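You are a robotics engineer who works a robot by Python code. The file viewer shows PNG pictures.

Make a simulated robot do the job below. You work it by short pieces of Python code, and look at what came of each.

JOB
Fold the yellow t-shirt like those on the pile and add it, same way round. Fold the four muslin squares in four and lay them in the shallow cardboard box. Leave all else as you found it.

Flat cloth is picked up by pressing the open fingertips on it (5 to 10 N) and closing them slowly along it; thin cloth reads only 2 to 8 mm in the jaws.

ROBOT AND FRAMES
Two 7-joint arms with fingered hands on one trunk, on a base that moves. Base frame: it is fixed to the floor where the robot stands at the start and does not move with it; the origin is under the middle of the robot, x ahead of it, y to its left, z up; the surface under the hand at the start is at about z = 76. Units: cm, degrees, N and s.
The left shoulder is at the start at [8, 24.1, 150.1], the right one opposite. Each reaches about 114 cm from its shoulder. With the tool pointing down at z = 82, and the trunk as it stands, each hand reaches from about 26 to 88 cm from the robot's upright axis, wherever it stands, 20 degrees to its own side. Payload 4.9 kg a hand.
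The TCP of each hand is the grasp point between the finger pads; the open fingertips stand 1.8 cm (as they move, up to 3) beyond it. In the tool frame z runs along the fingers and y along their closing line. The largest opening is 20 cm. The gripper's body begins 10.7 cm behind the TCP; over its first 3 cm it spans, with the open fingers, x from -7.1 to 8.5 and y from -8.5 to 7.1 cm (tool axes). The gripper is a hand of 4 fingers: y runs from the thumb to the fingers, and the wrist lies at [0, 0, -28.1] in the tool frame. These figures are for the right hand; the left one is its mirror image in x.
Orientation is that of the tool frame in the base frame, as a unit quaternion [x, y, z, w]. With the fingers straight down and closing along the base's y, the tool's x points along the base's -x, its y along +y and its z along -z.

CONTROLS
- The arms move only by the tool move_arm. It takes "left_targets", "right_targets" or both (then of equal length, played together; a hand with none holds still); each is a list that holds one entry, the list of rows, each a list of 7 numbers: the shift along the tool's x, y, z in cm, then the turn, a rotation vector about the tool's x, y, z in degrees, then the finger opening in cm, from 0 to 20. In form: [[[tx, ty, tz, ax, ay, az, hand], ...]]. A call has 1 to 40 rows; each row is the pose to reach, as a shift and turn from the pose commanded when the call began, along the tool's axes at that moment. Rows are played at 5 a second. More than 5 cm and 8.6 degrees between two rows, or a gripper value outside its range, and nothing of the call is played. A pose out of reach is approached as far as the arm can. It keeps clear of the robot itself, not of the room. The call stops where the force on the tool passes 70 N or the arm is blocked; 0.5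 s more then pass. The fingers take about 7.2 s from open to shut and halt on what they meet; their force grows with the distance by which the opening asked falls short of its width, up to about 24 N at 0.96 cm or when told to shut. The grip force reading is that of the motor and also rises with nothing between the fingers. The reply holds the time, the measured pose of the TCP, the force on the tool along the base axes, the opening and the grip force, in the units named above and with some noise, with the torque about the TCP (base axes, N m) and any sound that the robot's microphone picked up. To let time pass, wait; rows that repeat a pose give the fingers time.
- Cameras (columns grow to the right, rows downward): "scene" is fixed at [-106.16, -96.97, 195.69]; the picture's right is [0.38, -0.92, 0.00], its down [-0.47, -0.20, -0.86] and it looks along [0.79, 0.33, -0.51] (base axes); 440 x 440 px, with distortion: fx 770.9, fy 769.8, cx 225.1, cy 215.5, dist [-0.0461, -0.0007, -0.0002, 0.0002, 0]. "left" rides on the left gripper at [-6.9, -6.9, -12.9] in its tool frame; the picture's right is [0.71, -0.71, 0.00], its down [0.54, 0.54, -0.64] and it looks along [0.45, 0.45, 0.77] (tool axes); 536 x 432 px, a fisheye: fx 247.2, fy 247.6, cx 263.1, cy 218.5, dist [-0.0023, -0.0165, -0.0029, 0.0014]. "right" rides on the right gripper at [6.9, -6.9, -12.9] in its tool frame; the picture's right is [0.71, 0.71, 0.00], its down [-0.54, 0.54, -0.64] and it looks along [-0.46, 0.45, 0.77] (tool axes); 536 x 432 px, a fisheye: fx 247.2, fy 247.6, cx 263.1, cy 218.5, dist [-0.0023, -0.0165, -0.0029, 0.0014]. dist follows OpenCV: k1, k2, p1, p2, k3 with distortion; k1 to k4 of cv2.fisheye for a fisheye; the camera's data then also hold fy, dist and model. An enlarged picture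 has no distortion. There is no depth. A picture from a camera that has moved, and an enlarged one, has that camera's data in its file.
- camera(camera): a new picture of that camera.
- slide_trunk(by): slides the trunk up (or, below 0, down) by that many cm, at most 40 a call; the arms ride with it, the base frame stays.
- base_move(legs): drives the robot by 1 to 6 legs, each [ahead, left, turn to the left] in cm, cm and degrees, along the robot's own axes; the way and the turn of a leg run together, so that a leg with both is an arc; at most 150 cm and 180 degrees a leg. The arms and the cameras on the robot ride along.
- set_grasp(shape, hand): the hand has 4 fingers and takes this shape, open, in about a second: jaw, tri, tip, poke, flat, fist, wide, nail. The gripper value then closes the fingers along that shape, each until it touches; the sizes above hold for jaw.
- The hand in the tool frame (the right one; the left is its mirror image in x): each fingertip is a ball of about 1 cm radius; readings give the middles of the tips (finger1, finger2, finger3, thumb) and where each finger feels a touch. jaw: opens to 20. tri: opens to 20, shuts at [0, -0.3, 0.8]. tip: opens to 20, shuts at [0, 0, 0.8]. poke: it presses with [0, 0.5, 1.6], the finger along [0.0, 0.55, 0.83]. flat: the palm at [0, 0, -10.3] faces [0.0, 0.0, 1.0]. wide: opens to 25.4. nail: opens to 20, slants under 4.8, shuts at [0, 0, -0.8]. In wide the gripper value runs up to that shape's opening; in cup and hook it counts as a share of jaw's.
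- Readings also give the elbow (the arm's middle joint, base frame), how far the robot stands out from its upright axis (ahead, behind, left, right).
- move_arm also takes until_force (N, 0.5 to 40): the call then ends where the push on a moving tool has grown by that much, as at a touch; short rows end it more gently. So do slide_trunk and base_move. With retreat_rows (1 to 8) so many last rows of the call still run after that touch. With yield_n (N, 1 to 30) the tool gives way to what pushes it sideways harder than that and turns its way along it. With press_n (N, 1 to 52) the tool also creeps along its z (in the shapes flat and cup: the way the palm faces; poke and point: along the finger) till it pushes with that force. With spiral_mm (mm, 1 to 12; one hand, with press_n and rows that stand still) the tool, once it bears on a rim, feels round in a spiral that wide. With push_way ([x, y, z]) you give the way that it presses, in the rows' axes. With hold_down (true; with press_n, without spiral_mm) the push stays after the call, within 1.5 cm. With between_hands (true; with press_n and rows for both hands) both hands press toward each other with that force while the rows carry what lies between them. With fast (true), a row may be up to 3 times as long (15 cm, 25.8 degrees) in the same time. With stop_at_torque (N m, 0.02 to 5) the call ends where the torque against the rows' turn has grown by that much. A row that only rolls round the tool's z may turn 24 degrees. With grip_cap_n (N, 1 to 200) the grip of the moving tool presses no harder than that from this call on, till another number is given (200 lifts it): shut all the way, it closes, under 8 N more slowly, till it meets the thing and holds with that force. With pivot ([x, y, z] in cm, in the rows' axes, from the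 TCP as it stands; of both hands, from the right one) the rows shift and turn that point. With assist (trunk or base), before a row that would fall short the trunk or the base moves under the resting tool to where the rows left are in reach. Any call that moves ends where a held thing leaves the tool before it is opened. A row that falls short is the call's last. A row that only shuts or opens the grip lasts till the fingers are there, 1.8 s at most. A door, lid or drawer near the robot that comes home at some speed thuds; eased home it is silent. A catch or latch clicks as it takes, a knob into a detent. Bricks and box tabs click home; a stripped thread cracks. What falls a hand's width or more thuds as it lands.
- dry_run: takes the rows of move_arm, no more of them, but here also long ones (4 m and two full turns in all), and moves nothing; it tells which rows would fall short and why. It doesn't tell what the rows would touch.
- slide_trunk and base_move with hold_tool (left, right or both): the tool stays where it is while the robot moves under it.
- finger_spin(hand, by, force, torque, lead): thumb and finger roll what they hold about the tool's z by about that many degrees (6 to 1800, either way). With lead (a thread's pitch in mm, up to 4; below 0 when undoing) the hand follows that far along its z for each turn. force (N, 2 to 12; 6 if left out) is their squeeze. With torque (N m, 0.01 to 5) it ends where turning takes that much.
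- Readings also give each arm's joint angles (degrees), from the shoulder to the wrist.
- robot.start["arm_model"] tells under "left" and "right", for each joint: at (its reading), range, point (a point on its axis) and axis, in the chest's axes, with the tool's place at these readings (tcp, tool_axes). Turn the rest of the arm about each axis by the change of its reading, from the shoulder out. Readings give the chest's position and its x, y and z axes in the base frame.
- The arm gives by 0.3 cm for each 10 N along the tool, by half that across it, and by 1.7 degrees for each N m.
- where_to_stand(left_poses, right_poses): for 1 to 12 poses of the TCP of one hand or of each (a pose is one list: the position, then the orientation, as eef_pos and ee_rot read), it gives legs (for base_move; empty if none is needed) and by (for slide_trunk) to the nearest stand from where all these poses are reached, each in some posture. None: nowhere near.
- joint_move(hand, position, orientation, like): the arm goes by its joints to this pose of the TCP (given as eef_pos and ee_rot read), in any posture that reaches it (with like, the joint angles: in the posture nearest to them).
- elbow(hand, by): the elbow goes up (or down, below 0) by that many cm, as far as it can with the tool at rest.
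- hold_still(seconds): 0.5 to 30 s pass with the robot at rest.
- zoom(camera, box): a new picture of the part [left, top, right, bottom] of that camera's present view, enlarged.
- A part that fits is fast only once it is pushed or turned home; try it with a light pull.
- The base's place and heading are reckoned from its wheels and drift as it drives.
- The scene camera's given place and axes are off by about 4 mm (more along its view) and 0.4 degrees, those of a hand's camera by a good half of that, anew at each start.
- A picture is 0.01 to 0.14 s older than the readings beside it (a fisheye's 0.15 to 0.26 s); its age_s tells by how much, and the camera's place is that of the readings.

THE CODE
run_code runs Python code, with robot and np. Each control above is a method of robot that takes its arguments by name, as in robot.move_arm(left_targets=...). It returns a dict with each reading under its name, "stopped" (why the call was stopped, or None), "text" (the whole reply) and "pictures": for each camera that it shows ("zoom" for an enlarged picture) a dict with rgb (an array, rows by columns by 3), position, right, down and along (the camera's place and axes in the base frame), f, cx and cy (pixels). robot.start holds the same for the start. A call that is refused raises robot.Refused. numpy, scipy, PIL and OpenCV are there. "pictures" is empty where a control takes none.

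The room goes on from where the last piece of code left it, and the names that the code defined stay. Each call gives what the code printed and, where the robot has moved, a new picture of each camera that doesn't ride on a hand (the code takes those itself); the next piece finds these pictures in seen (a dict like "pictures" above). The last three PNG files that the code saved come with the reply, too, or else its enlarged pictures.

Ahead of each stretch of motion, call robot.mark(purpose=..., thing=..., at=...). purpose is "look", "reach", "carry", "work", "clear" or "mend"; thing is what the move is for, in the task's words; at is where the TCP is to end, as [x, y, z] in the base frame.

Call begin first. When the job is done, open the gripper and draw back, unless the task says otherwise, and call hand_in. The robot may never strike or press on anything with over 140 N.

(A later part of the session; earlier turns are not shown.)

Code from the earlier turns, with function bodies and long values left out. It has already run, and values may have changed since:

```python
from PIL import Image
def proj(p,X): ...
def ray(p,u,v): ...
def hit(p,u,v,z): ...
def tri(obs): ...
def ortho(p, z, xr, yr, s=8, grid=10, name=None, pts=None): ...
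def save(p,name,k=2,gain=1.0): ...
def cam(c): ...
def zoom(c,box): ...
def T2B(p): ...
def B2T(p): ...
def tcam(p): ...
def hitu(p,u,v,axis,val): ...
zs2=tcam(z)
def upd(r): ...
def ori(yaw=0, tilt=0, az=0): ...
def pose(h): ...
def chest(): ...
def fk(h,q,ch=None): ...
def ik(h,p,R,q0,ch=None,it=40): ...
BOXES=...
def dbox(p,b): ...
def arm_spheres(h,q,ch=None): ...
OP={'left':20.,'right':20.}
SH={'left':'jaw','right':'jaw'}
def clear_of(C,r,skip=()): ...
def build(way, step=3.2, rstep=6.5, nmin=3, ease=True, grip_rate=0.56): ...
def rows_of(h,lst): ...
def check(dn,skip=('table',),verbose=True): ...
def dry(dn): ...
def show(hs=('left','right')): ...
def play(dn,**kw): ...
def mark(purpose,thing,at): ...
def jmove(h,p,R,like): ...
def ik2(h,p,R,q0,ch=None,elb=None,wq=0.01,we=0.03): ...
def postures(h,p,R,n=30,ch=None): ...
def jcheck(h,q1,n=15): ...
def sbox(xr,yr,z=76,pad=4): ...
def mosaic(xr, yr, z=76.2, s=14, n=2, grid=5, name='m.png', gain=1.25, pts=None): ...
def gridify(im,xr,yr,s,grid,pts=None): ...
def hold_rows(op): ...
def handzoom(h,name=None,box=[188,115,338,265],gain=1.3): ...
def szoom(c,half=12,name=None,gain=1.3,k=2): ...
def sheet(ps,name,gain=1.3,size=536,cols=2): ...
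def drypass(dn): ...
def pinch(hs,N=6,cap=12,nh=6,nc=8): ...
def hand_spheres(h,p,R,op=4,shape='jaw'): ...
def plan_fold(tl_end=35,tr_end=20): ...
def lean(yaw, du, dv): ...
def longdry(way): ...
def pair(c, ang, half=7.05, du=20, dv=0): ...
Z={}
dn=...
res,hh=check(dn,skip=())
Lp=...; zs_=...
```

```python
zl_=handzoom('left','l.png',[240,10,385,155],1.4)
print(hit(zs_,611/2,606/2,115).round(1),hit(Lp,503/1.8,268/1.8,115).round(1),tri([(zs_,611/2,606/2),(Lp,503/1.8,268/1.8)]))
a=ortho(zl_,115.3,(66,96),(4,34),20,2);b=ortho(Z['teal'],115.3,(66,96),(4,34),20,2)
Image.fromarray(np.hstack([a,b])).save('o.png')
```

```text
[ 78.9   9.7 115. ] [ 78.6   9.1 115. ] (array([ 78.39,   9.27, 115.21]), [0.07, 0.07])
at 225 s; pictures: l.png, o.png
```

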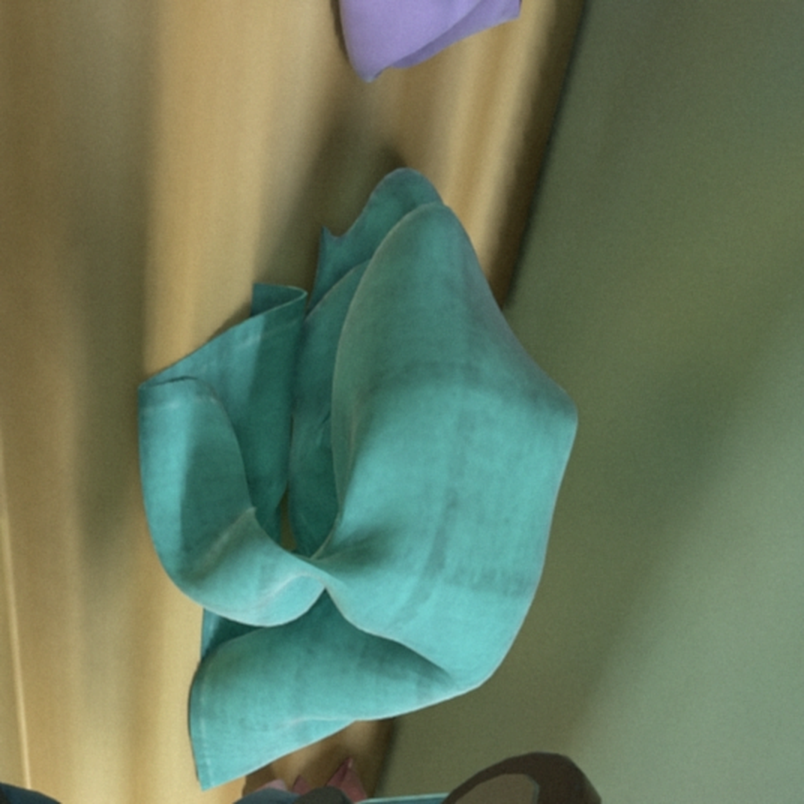

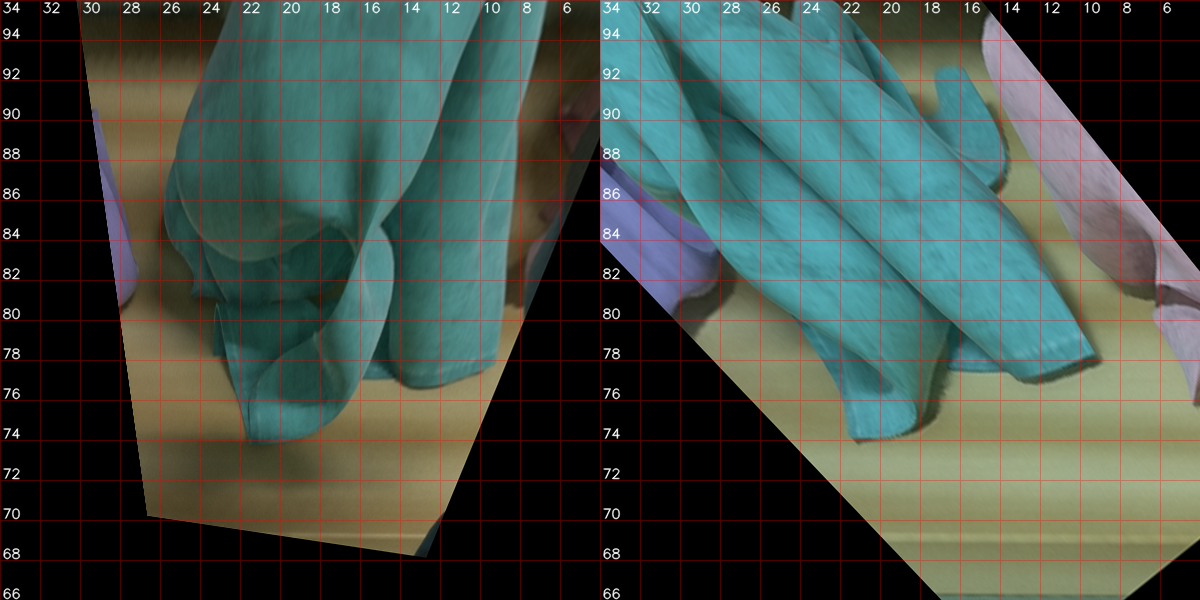

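```python
def curve3d(pa,A,pb,B,n=6):
    # A,B polylines (pixels); returns 3D points for samples of A
    A=np.array(A,float);B=np.array(B,float)
    def samp(Pl,m):
        s=np.r_[0,np.cumsum(np.linalg.norm(np.diff(Pl,axis=0),axis=1))];t=np.linspace(0,s[-1],m)
        return np.stack([np.interp(t,s,Pl[:,0]),np.interp(t,s,Pl[:,1])],1)
    Bs=samp(B,150);RB=[ray(pb,*b) for b in Bs]
    for a in samp(A,n):
        o,d=ray(pa,*a);e=[abs(np.dot(ob-o,np.cross(d,db)))/np.linalg.norm(np.cross(d,db)) for ob,db in RB]
        i=int(np.argmin(e));print(a.round(0),i,tri([(pa,*a),(pb,*Bs[i])]))
curve3d(zs_,np.array([(611,606),(635,555),(655,505)])/2,zl_,np.array([(203,790),(280,757),(355,721)])/1.5,5)
print('kink',tri([(zs_,655/2,505/2),(zl_,355/1.5,721/1.5)]))
print('bottom edge bend',tri([(zs_,481/2,590/2),(zl_,195/1.5,670/1.5)]))
print('corner A',tri([(Z['teal'],90*.55,582*.55),(zl_,138/1.5,385/1.5)]))
```

```text
[306. 303.] 7 (array([ 78.36,   9.21, 115.3 ]), [0.01, 0.01])
[311. 291.] 30 (array([ 79.22,   9.47, 115.75]), [0.01, 0.01])
[317. 278.] 52 (array([ 80.07,   9.73, 116.21]), [0.01, 0.01])
[322. 265.] 74 (array([ 80.88,  10.  , 116.69]), [0.01, 0.01])
[328. 252.] 97 (array([ 81.73,  10.32, 117.15]), [0.01, 0.01])
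kink (array([ 83.04,  11.13, 117.51]), [0.9, 0.9])
bottom edge bend (array([ 77.63,  13.7 , 114.83]), [0.09, 0.09])
corner A (array([ 74.18,  21.49, 115.12]), [0.09, 0.09])
at 225 s; pictures: none, as the robot has not moved
```

```python
for px in[(945,296),(880,390),(780,510)]: print(hitu(Lp,px[0]/1.8,px[1]/1.8,0,96.3).round(1))
for z in(146,147,148,148.6,150): print(z,hit(zs2,463/2,24/2,z).round(1))
print('right end', [hit(Lp,x/1.8,y/1.8,148.3).round(1) for x,y in[(800,700),(875,660)]])
```

```text
[ 96.3  17.  147.8]
[ 96.3   5.4 146.5]
[ 96.3 -14.7 145.9]
146 [ 77.1 -25.  146. ]
147 [ 74.1 -27.  147. ]
148 [ 71. -29. 148.]
148.6 [ 69.2 -30.2 148.6]
150 [ 64.9 -32.9 150. ]
right end [array([ 69.5,  -2.2, 148.3]), array([ 70. ,   5.1, 148.3])]
at 225 s; pictures: none, as the robot has not moved
```

```python
BOXES['upshelf']=([70,-30.2,146],[96.3,70,151])
def tips(R,op,zt=0.8):
    r=1+op/2
    return R.apply([[r,0,zt],[0,r,zt],[-r,0,zt],[0,-r,zt]])
def lowpair(R,op,zt=0.8):
    T=tips(R,op,zt);i=np.argsort(T[:,2])[:2];return T[i].mean(0)
def tcp_for_low(mid,R,op): return np.array(mid,float)-lowpair(R,op)
Rg=ori(-195,42,30);mid=np.array([79.5,11.6,116.1])
print(tips(Rg,5).round(2))
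p1=tcp_for_low(mid+[-1.5,-0.8,3],Rg,5);p2=tcp_for_low(mid+[0,0,0.7],Rg,5)
mark('reach','teal muslin square',p2)
dn=build({'left':[(p1,Rg,5),(p2,Rg,5)]},step=2.2)
res,hh=check(dn,skip=())
if drypass(dn):
    r=play(dn);show(['left'])
    a=handzoom('left');b=szoom([79.5,11.6,117],7)
    sheet([a,b],'s.png',1.4,700)
```

```text
[[ 3.29 -0.96  1.06]
 [ 0.11 -2.8  -2.25]
 [-2.37  1.49 -2.25]
 [ 0.82  3.33  1.06]]
 check left hand (0.8, 'shelf', 9) arm (3.9, 'upshelf', 7) ikerr 0 q [  20.   89. -102.   81.   48.  -82.  -36.]
 rows 10 hand-hand (35.8, 9)
 left: p[ 80.64  12.13 119.07] z[ 0.58  0.34 -0.74] y[-0.1  -0.87 -0.48] open 4.86 grip 0.0 F[-0.9  1.9  1.8] elbow[ 41.  37. 148.] q[  21   89 -101   83   47  -83  -36]
 t 227.8 stopped None
at 228 s; pictures: scene, s.png
```

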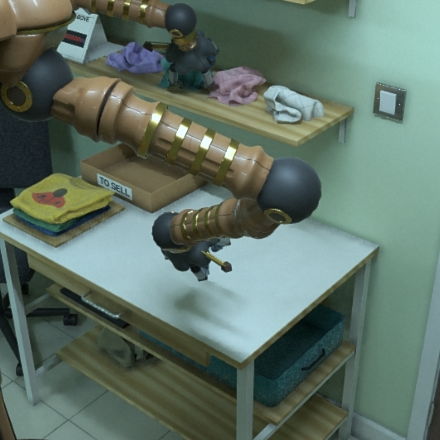

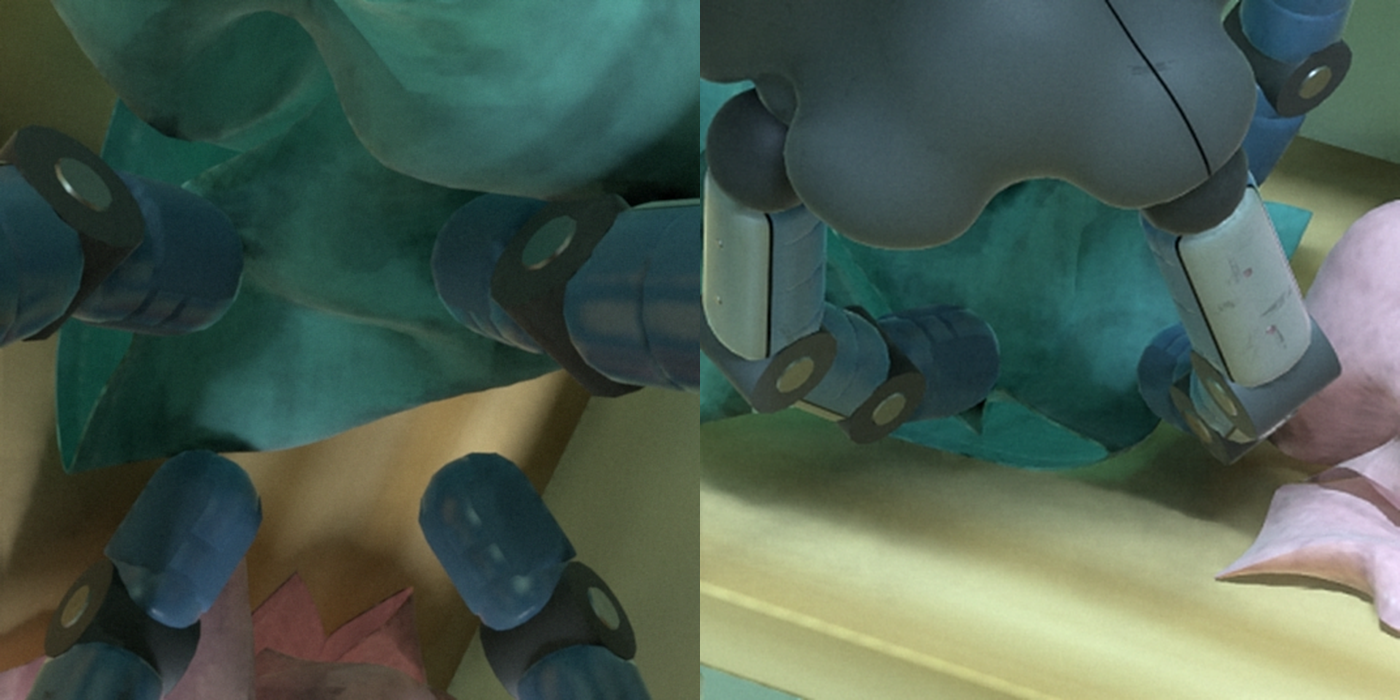

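```python
W=[(tcp_for_low(mid+[0,0,0.15],Rg,5),Rg,4.9),(tcp_for_low(mid+[0.3,0.2,0.1],Rg,2.6),Rg,2.6),(tcp_for_low(mid+[0.4,0.2,0.15],Rg,1.2),Rg,0.8),(None,None,0)]
dn=build({'left':W},step=0.8,grip_rate=0.45);check(dn,skip=())
if drypass(dn):
    r=play(dn,grip_cap_n=200);show(['left']);print(r['left_fingertips'])
    sheet([handzoom('left'),szoom([79.5,11.6,117],7)],'s.png',1.4,700)
```

```text
check left hand (0.1, 'shelf', 2) arm (4.7, 'upshelf', 0) ikerr 0 q [  20.   88. -102.   82.   47.  -82.  -36.]
 rows 14 hand-hand (35.8, 13)
 left: p[ 80.14  11.94 117.77] z[ 0.58  0.33 -0.75] y[-0.1  -0.88 -0.47] open 2.88 grip 24.2 F[-1.8  1.9  6.9] elbow[ 41.  37. 147.] q[  21   88 -101   83   47  -83  -36]
 t 230.8 stopped None
[[-1.11, -0.01, 0.16], [-0.16, 0.89, -0.04], [0.85, -0.1, 0.03], [-0.01, -1.51, 0.32]]
at 231 s; pictures: scene, s.png
```

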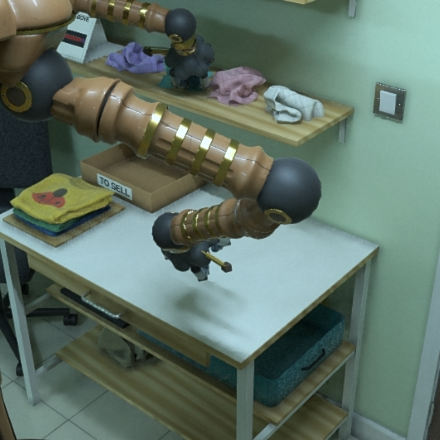

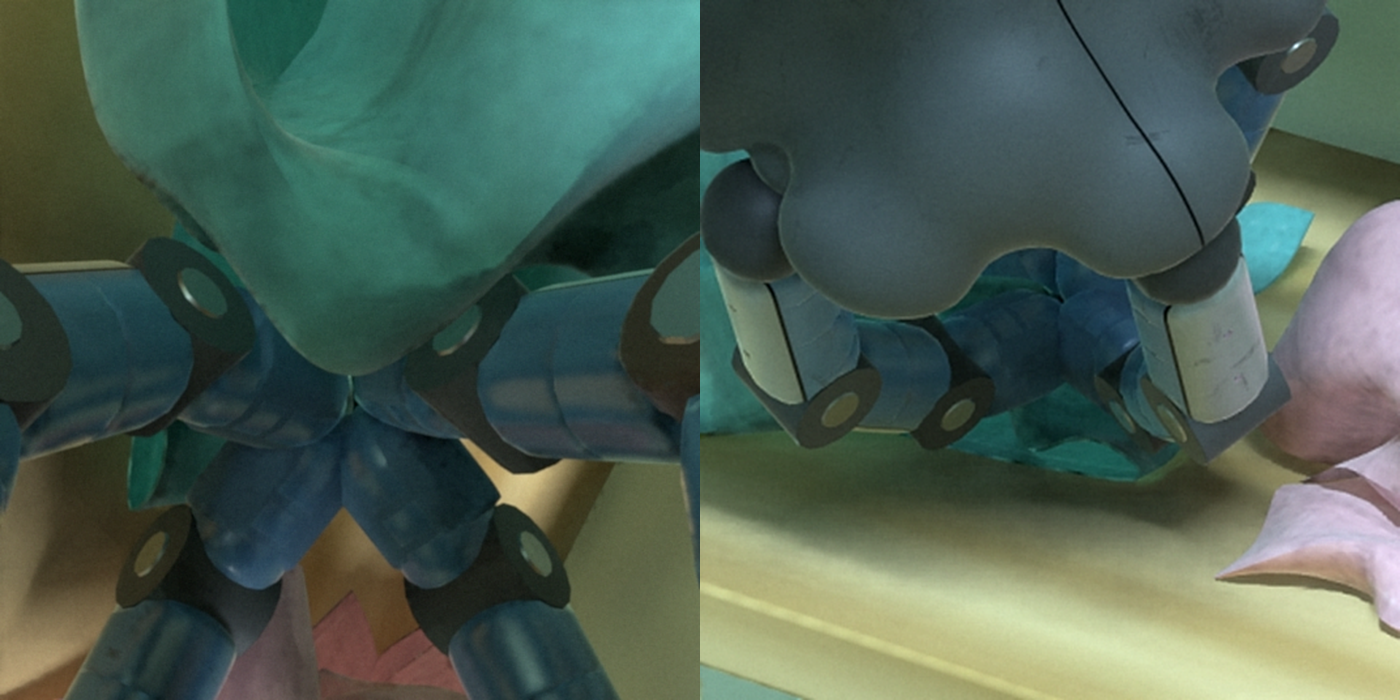

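```python
mark('carry','teal muslin square',[73,11,123])
dn=build({'left':[([78.5,11.5,120.5],ori(-197,45,27),0),([73,11,123],ori(-205,50,20),0)]},step=2.0);check(dn,skip=())
if drypass(dn):
    r=play(dn);show(['left']);print(r['left_fingertips'])
    sheet([handzoom('left',box=[160,50,390,280]),szoom([78,13,119],13)],'s.png',1.4,700)
```

```text
check left hand (1.9, 'shelf', 0) arm (5.6, 'upshelf', 0) ikerr 0 q [  27.   92. -103.  104.   39.  -86.  -31.]
 rows 7 hand-hand (35.8, 6)
 left: p[ 73.07  11.04 122.83] z[ 0.72  0.27 -0.64] y[-0.18 -0.82 -0.54] open 2.4 grip 23.4 F[-1.7  0.9  0.4] elbow[ 39.  42. 151.] q[  28   93 -104  105   40  -86  -30]
 t 232.6 stopped None
[[-1.18, 0.17, 0.13], [0.02, 0.92, 0.03], [0.96, -0.21, 0.06], [0.03, -1.39, 0.44]]
at 233 s; pictures: scene, s.png
```

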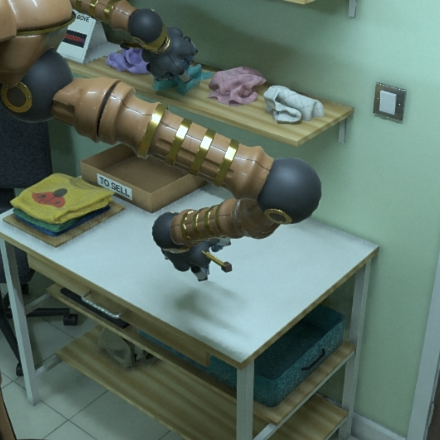

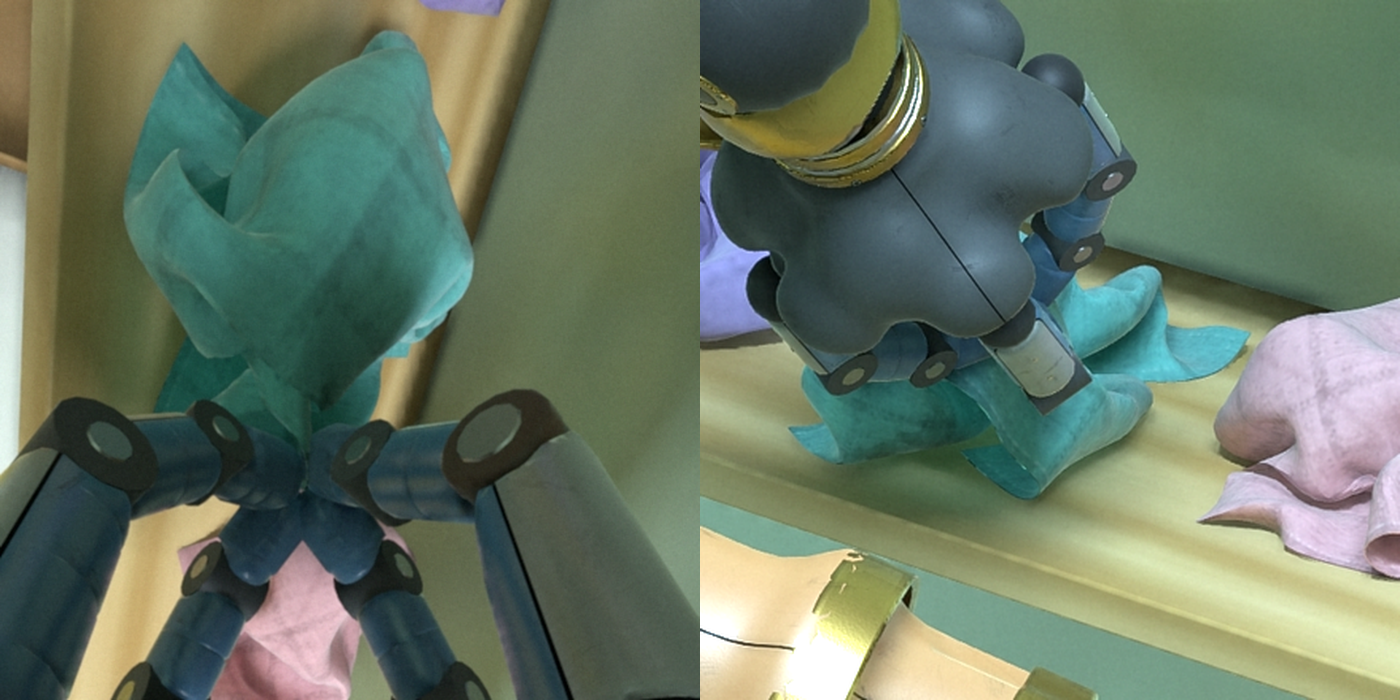

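```python
mark('carry','teal muslin square',[48,2,122])
dn=build({'left':[([63,10,130],lean(-215,55,8),0),([50,5,128],lean(-225,55,-5),0),([48,2,122],lean(-225,52,-12),0)]},step=2.2);check(dn,skip=())
if drypass(dn):
    r=play(dn);show()
    Lp,Rp=tcam(cam('left')),tcam(cam('right'))
    Image.fromarray(np.hstack([Lp['rgb'],Rp['rgb']])).save('h.png')
    zs_=szoom([48,2,103],26,'z.png',1.4)
```

```text
check left hand (7.0, 'shelf', 0) arm (14.6, 'upshelf', 0) ikerr 0 q [  33.   90. -110.  143.   21.  -90.  -17.]
 rows 18 hand-hand (23.7, 17)
 left: p[ 47.91   2.08 121.92] z[ 0.78 -0.19 -0.59] y[-0.5  -0.75 -0.43] open 2.37 grip 23.5 F[-2.5  4.1  2.2] elbow[ 37.  46. 148.] q[  34   90 -111  144   20  -90  -17]
 right: p[ 44.05 -19.97  91.97] z[ 0.69  0.31 -0.65] y[-0.59  0.76 -0.27] open 4.62 grip 0.0 F[ 1.9 -0.4  1.5] elbow[ 17. -61. 135.] q[  66   75 -147  124  -23  -47  -13]
 t 237.0 stopped None
at 239 s; pictures: scene, h.png, z.png
```

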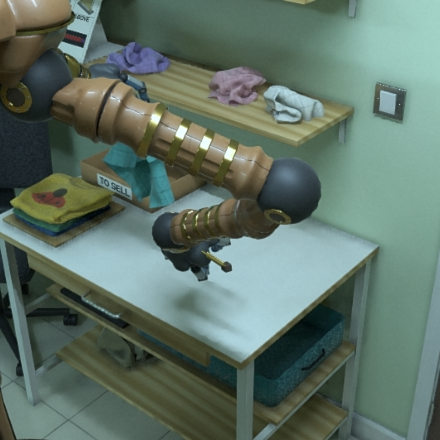

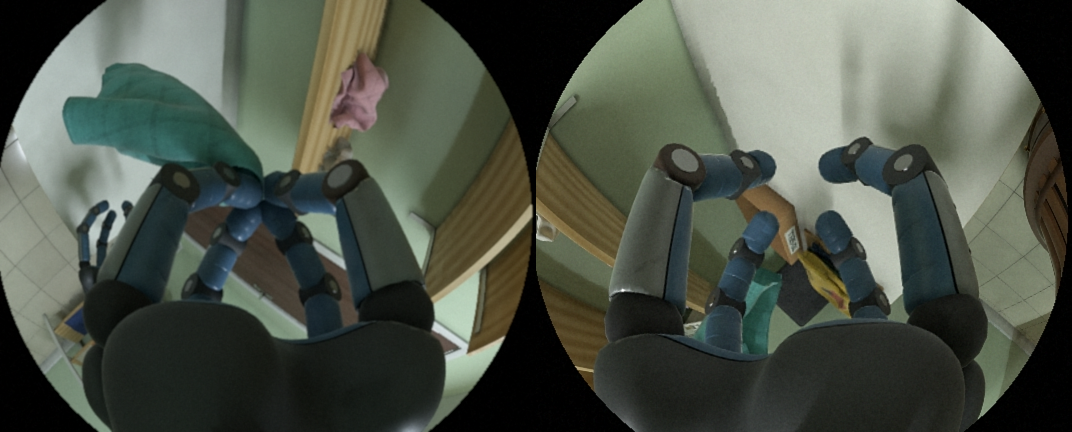

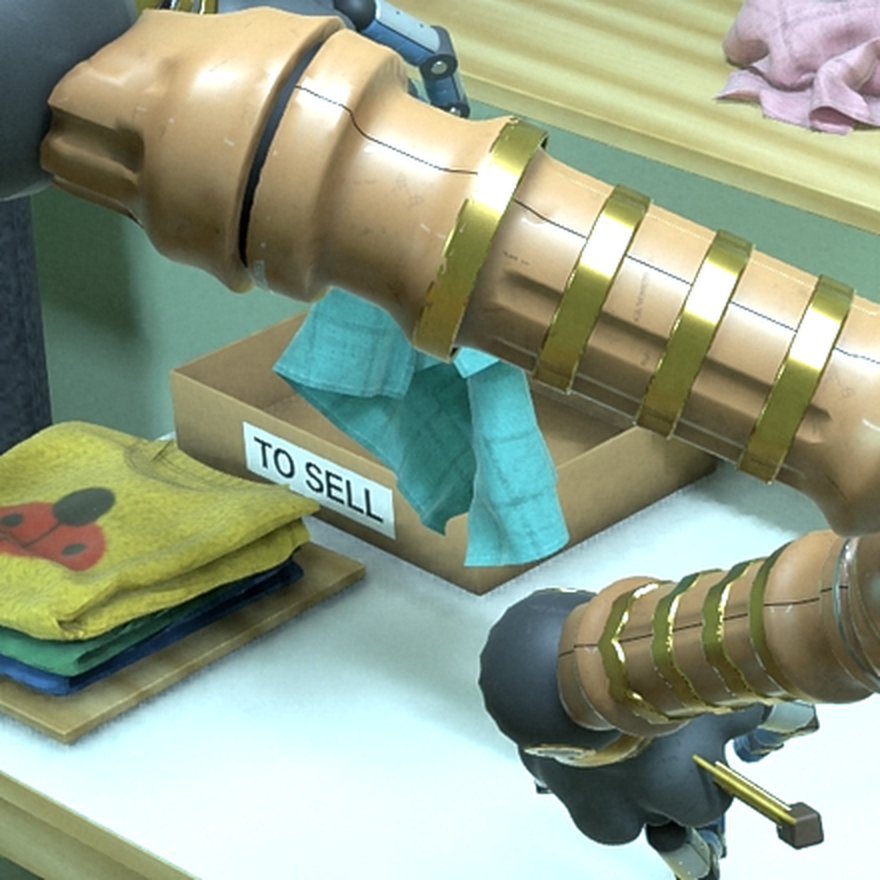

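```python
zs_=szoom([48,2,99],12,'z.png',1.4)
zr_=handzoom('right','r.png',[140,240,270,370],1.5)
zl_=handzoom('left','l.png',[50,20,270,240],1.5)
```

```text
at 241 s; pictures: z.png, r.png, l.png
```

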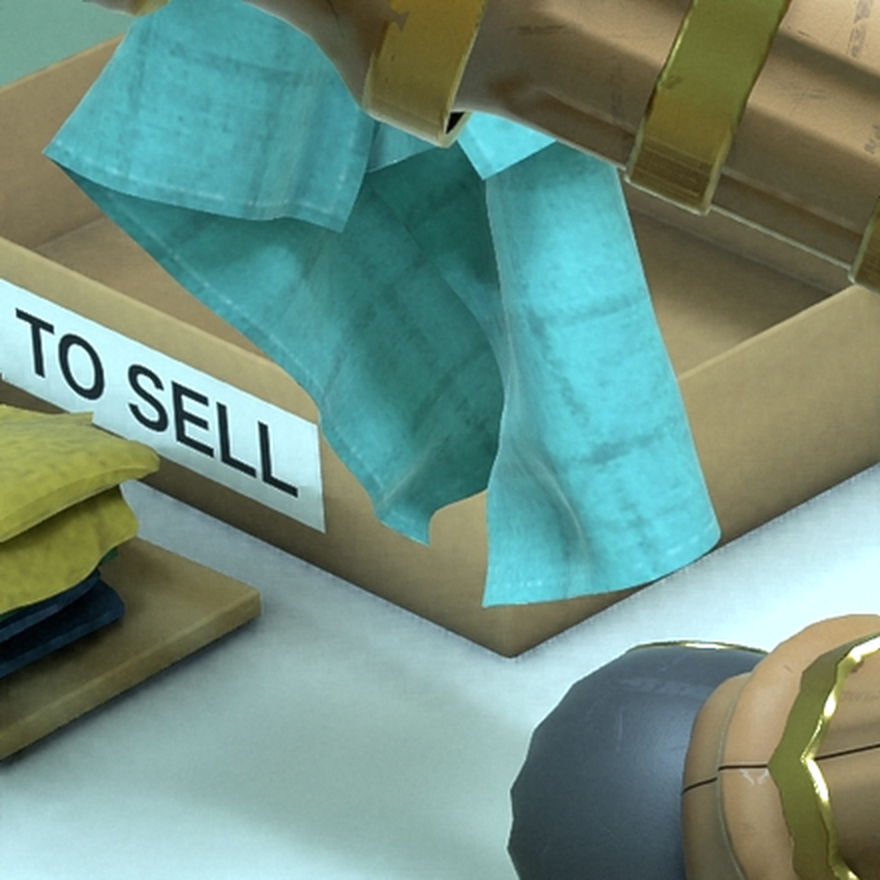

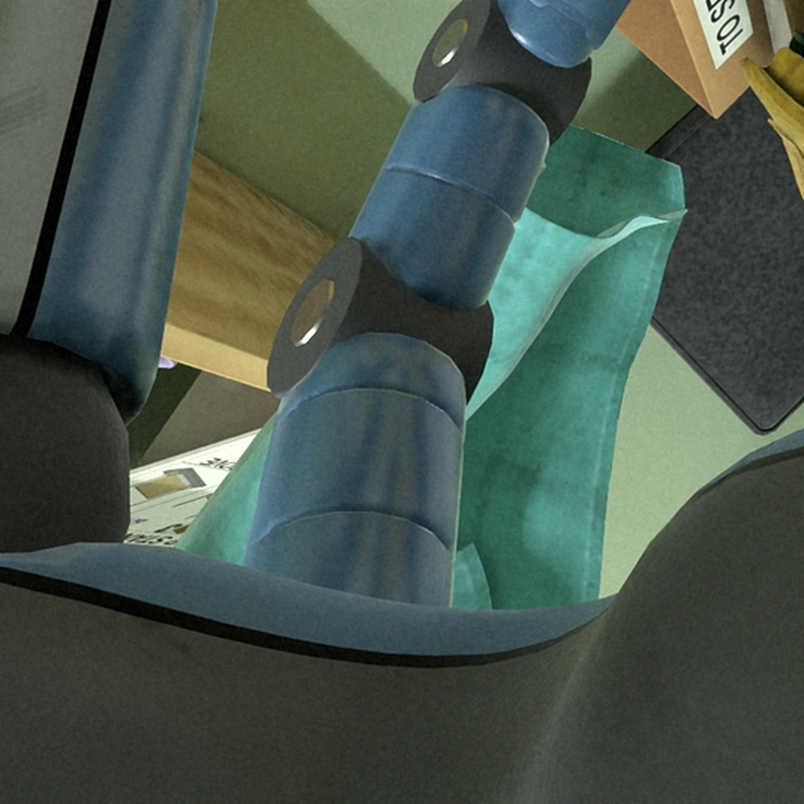

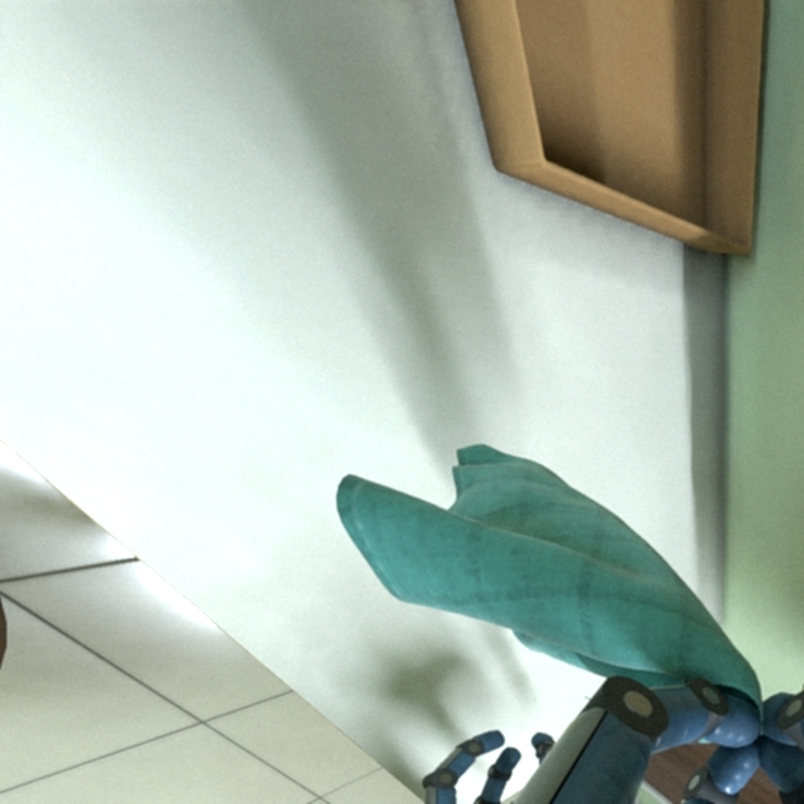

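```python
print('C1',tri([(zs_,484/2,606/2),(zr_,686/1.5,210/1.5)]))
print('C2',tri([(zs_,428/2,544/2),(zr_,682/1.5,167/1.5)]))
print('up edge');curve3d(zs_,np.array([(484,606),(487,495),(503,400)])/2,zr_,np.array([(686,210),(640,228),(590,262),(550,318),(500,385),(470,415)])/1.5,5)
print('bottom edge');curve3d(zs_,np.array([(484,606),(560,600),(640,586),(700,558)])/2,zr_,np.array([(686,210),(665,216),(640,215),(600,236),(560,228),(525,210)])/1.5,5)
```

```text
C1 (array([48.17,  0.87, 94.36]), [0.01, 0.01])
C2 (array([51.32,  6.21, 92.95]), [0.06, 0.06])
up edge
[242. 303.] 0 (array([48.17,  0.87, 94.36]), [0.01, 0.01])
[243. 277.] 20 (array([48.94,  1.48, 95.44]), [0.01, 0.01])
[243. 251.] 42 (array([49.43,  1.81, 96.75]), [0.01, 0.01])
[247. 226.] 78 (array([49.04,  1.  , 98.83]), [0.01, 0.01])
[252. 200.] 125 (array([ 48.17,  -0.31, 101.24]), [0.01, 0.01])
bottom edge
[242. 303.] 0 (array([48.17,  0.87, 94.36]), [0.01, 0.01])
[270. 301.] 32 (array([48.06, -1.39, 95.38]), [0.01, 0.01])
[298. 297.] 75 (array([47.71, -3.84, 96.67]), [0.01, 0.01])
[325. 291.] 119 (array([48.17, -5.44, 97.43]), [0.01, 0.01])
[350. 279.] 149 (array([48.98, -6.25, 97.86]), [0.31, 0.31])
at 241 s; pictures: none, as the robot has not moved
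```

```python
mark('reach','teal muslin square',[47,-6,96])
def jawR(h,az,tilt,k=0):
    # four fingers on the diagonals; k=0 camera on the outer side, 1 below, 2 inner side, -1 on top
    return ori(az+45-90*k,tilt,az) if h=='right' else ori(az-225+90*k,tilt,az)
dn=build({'left':[([57,4,122],lean(-105,42,-8),0)],'right':[([46,-7,96],jawR('right',30,78),5)]},step=2.2,rstep=6);res,hh=check(dn,skip=())
if drypass(dn) and hh[0]>2:
    r=play(dn);show()
    r=upd(robot.hold_still(seconds=0.8))
    Lp,Rp=tcam(cam('left')),tcam(cam('right'))
    Image.fromarray(np.hstack([Lp['rgb'],Rp['rgb']])).save('h.png')
    zs_=szoom([55,3,100],16,'z.png',1.4)
```

```text
check left hand (12.6, 'shelf', 21) arm (26.4, 'upshelf', 0) ikerr 0 q [  36.   49.  -76.  129.   21. -102.   47.]
 check right hand (12.2, 'table', 0) arm (23.9, 'table', 21) ikerr 0.3 q [  77.   52. -146.  114.  -68.  -39.  -27.]
 rows 22 hand-hand (20.9, 12)
 left: p[ 57.03   4.08 121.99] z[ 0.67 -0.12 -0.73] y[ 0.71 -0.21  0.68] open 2.34 grip 23.6 F[-1.4  3.  -0.1] elbow[ 28.  41. 121.] q[  36   48  -76  130   21 -102   47]
 right: p[45.96 -6.97 96.07] z[ 0.85  0.49 -0.21] y[-0.48  0.54 -0.69] open 4.89 grip 0.1 F[ 2.5 -2.6  1.6] elbow[ 11. -56. 121.] q[  72   54 -147  114  -67  -44  -25]
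 t 246.1 stopped None
at 247 s; pictures: scene, h.png, z.png
```

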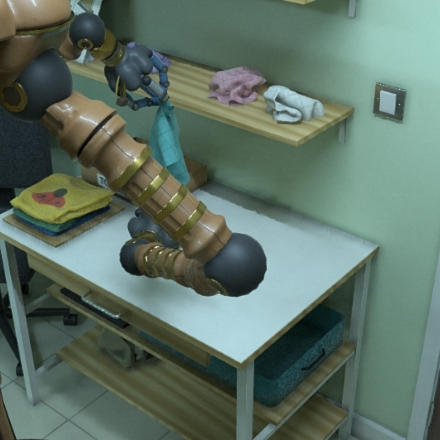

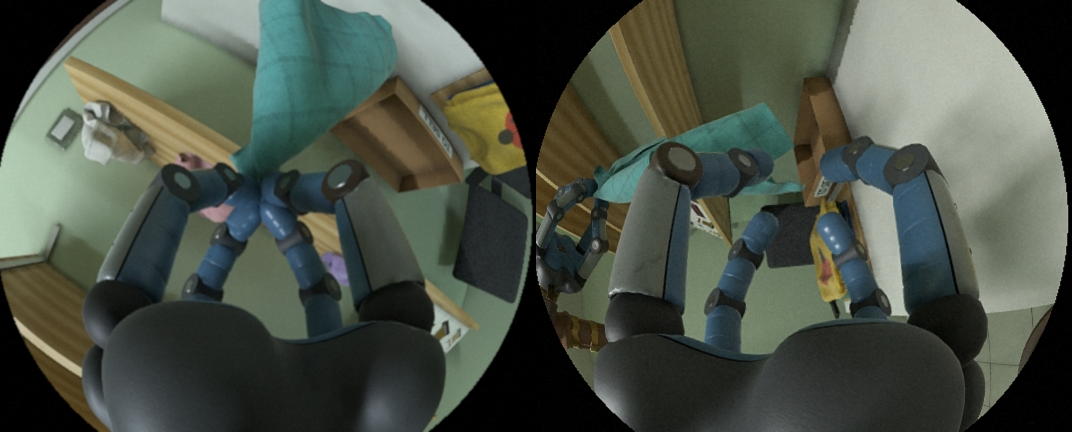

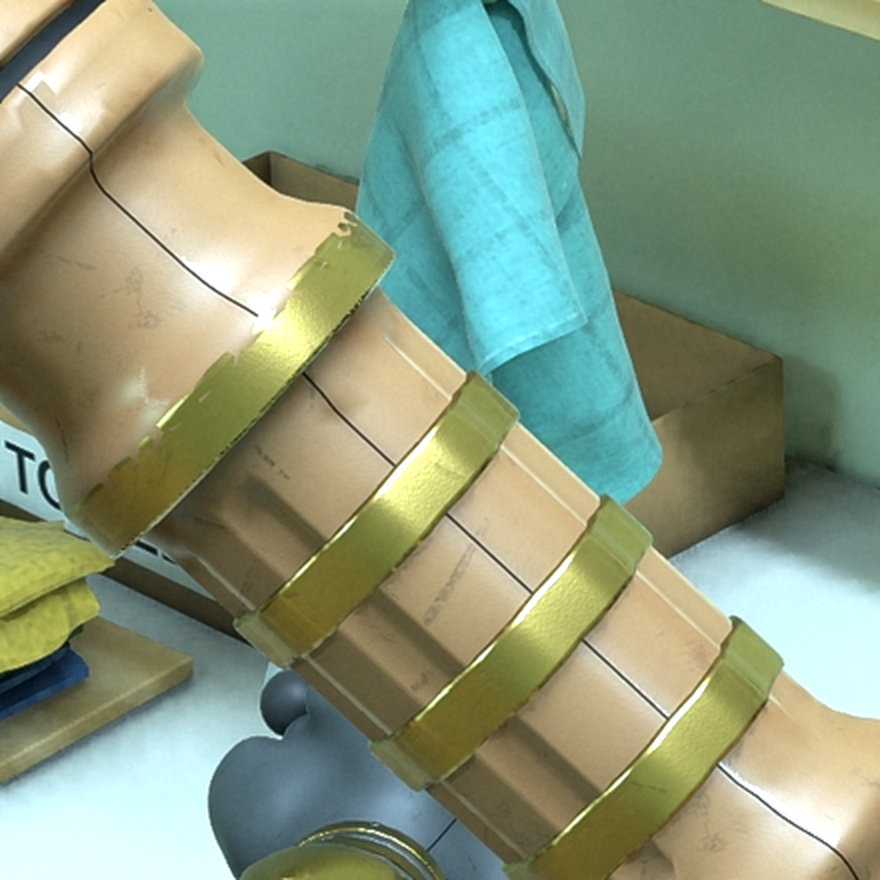

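```python
zr_=handzoom('right','r.png',[120,70,290,240],1.6)
zl_=handzoom('left','l.png',[210,0,410,200],1.5)
```

```text
at 247 s; pictures: r.png, l.png
```

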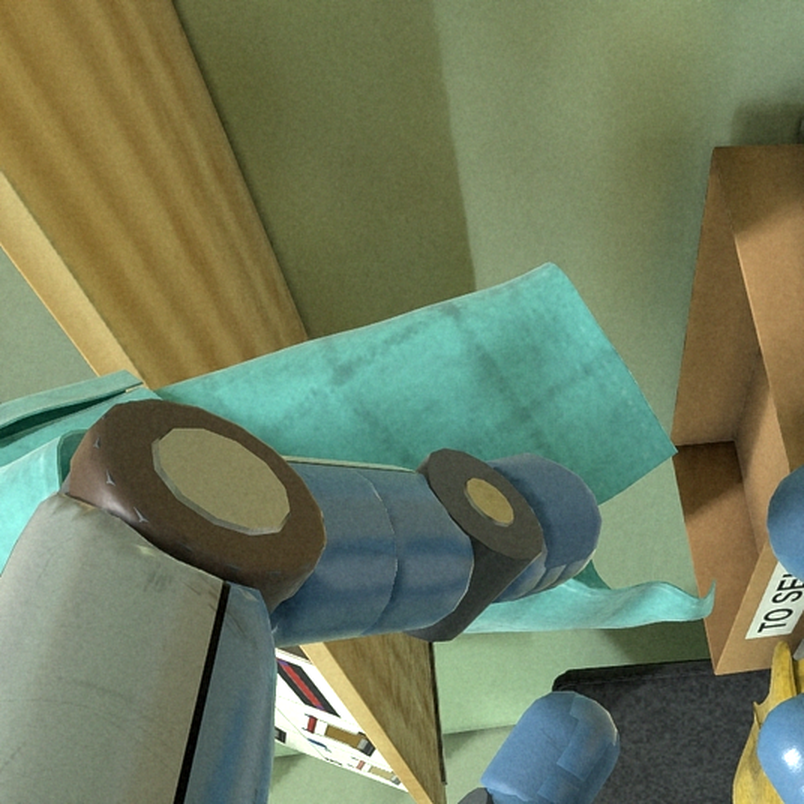

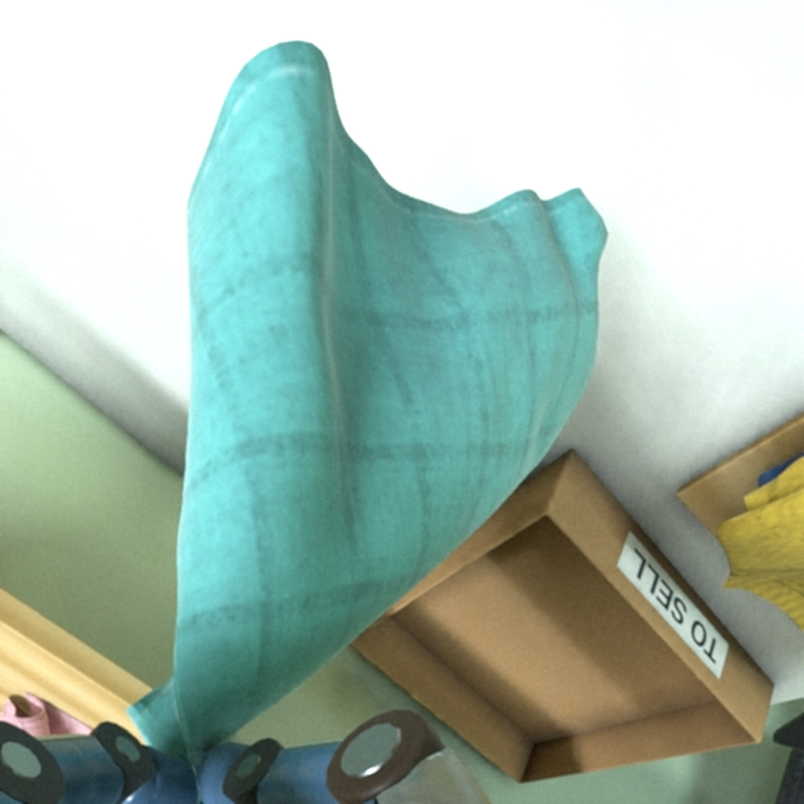

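```python
print('fold tip',tri([(zs_,660/2,470/2),(zr_,550/1.5,262/1.5)]))
o,d=ray(zr_,676/1.5,453/1.5);print(o.round(1),d.round(2))
for t in range(24,38,2): print(t,(o+d*t).round(1), proj(zs_,[o+d*t])[0].round()*2, proj(zl_,[o+d*t])[0].round()*1.5)
o,d=ray(zs_,584/2,322/2)
for u in range(46,62,2):
    X=hitu(zs_,584/2,322/2,0,u);print('C3?',X.round(1),proj(zr_,[X])[0].round()*1.5,proj(zl_,[X])[0].round()*1.5)
print('C2',tri([(zl_,580/1.5,190/1.5),(zr_,712/1.5,590/1.5)]))
```

```text
fold tip (array([63.03, -0.32, 96.66]), [0.02, 0.02])
[ 39.9 -21.8  98.7] [ 0.58  0.8  -0.18]
24 [53.8 -2.7 94.5] [544. 636.] [421.5   9. ]
26 [54.9 -1.1 94.2] [532. 618.] [433.5  93. ]
28 [56.1  0.5 93.8] [522. 602.] [444.  163.5]
30 [57.2  2.  93.5] [512. 584.] [453.  223.5]
32 [58.4  3.6 93.1] [502. 568.] [459.  277.5]
34 [59.6  5.2 92.8] [492. 552.] [466.5 324. ]
36 [60.7  6.8 92.4] [482. 536.] [472.5 364.5]
C3? [ 46.  -12.3 113.3] [-1021.5   670.5] [ -678. -1605.]
C3? [ 48.  -10.5 112. ] [-559.5  568.5] [-189. -591.]
C3? [ 50.   -8.7 110.6] [-273.   505.5] [  10.5 -174. ]
C3? [ 52.   -6.8 109.2] [-76.5 462. ] [120.   52.5]
C3? [ 54.   -5.  107.9] [ 66.  430.5] [187.5 193.5]
C3? [ 56.   -3.2 106.5] [174.  406.5] [235.5 292.5]
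C3? [ 58.   -1.3 105.1] [258.  388.5] [270. 363.]
C3? [ 60.    0.5 103.8] [325.5 373.5] [295.5 417. ]
C2 (array([54.16,  5.55, 92.46]), [0.16, 0.16])
at 247 s; pictures: none, as the robot has not moved
```

```python
zr2=handzoom('right','r.png',[215,165,285,235],1.6)
zl2=handzoom('left','l.png',[305,20,375,90],1.5)
curve3d(zl_,np.array([(580,190),(548,202),(530,192),(470,213),(400,190)])/1.5,zr_,np.array([(712,590),(710,615),(660,622),(560,628),(470,632)])/1.5,7)
```

```text
[387. 127.] 77 (array([52.8 ,  4.86, 96.62]), [0.0, 0.0])
[367. 134.] 119 (array([52.54,  3.96, 99.05]), [0.0, 0.0])
[348. 130.] 149 (array([ 52.23,   2.96, 100.64]), [0.06, 0.06])
[327. 137.] 149 (array([ 52.44,   2.54, 100.75]), [0.45, 0.45])
[307. 140.] 149 (array([ 52.57,   1.99, 100.87]), [0.85, 0.85])
[287. 133.] 149 (array([ 52.53,   1.17, 100.98]), [1.21, 1.21])
[267. 127.] 149 (array([ 52.48,   0.36, 101.1 ]), [1.57, 1.57])
at 247 s; pictures: r.png, l.png
```

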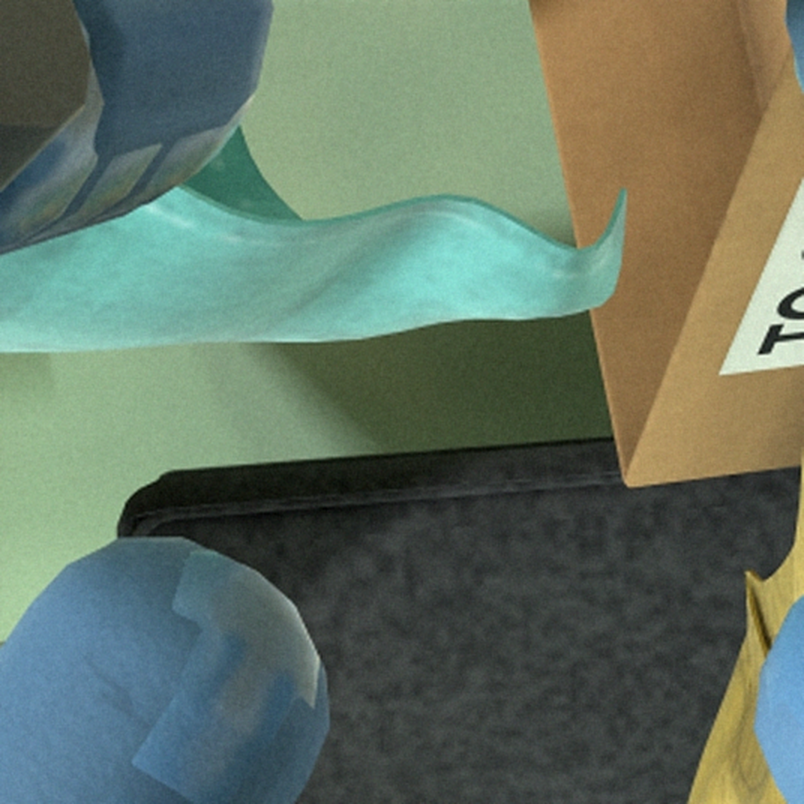

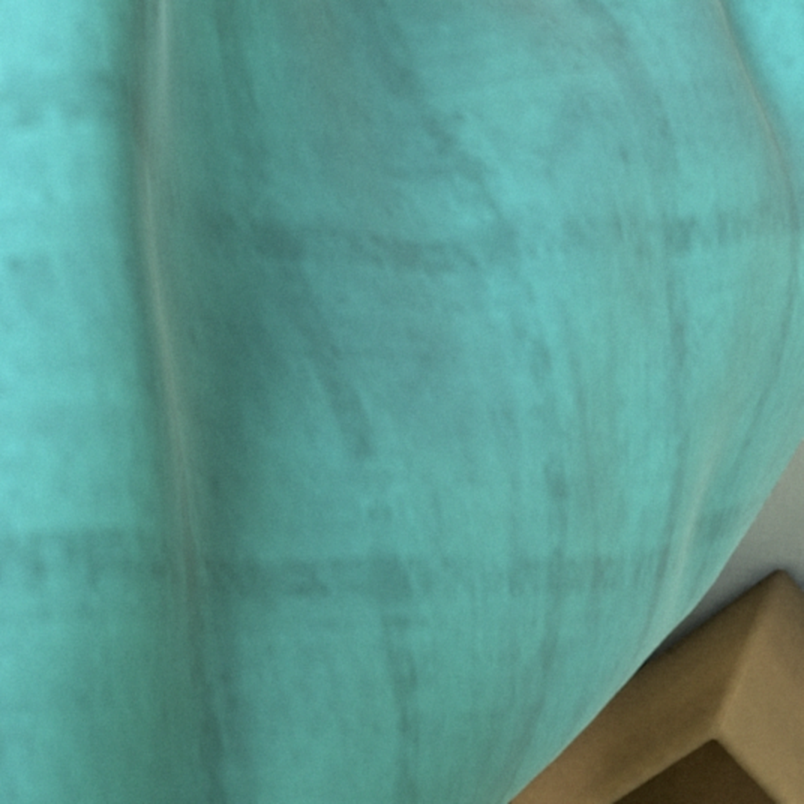

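```python
print(BOXES); print(OP, SH); show()
```

```text
{'shelf': ([69.3, -30.2, 113.4], [96.3, 70, 115]), 'upshelf': ([70, -30.2, 146], [96.3, 70, 151]), 'wall': ([96.3, -200, 0], [110, 200, 250]), 'boxF': ([68.7, 20.4, 76], [69.6, 52.4, 83.1]), 'boxR': ([68.7, 20.0, 76], [94.5, 20.9, 83.1]), 'boxL': ([68.7, 51.6, 76], [94.5, 52.6, 83.1]), 'boxB': ([93.7, 20.4, 76], [94.5, 52.4, 83.1]), 'pile': ([39, 30, 76], [64, 50.5, 85]), 'table': ([32.7, -42, 70], [96.3, 56, 76]), 'sign': ([72, 50, 115], [93, 85, 150])}
{'left': 0.0, 'right': 5.0} {'left': 'jaw', 'right': 'jaw'}
 left: p[ 57.01   4.06 122.  ] z[ 0.67 -0.12 -0.74] y[ 0.71 -0.21  0.68] open 2.34 grip 24.0 F[-1.4  3.  -0.1] elbow[ 28.  41. 121.] q[  36   48  -76  130   21 -102   47]
 right: p[45.96 -6.98 96.06] z[ 0.85  0.49 -0.21] y[-0.48  0.54 -0.69] open 4.89 grip 0.1 F[ 2.5 -2.6  1.6] elbow[ 11. -56. 121.] q[  72   54 -147  114  -67  -44  -25]
 t 247.3 stopped None
at 247 s; pictures: none, as the robot has not moved
```

```python
s=cam('scene');save(s,'s.png',2,1.2)
r_=cam('right');save(r_,'r.png',2,1.3)
l_=cam('left');save(l_,'l.png',2,1.3)
```

```text
at 247 s; pictures: s.png, r.png, l.png
```

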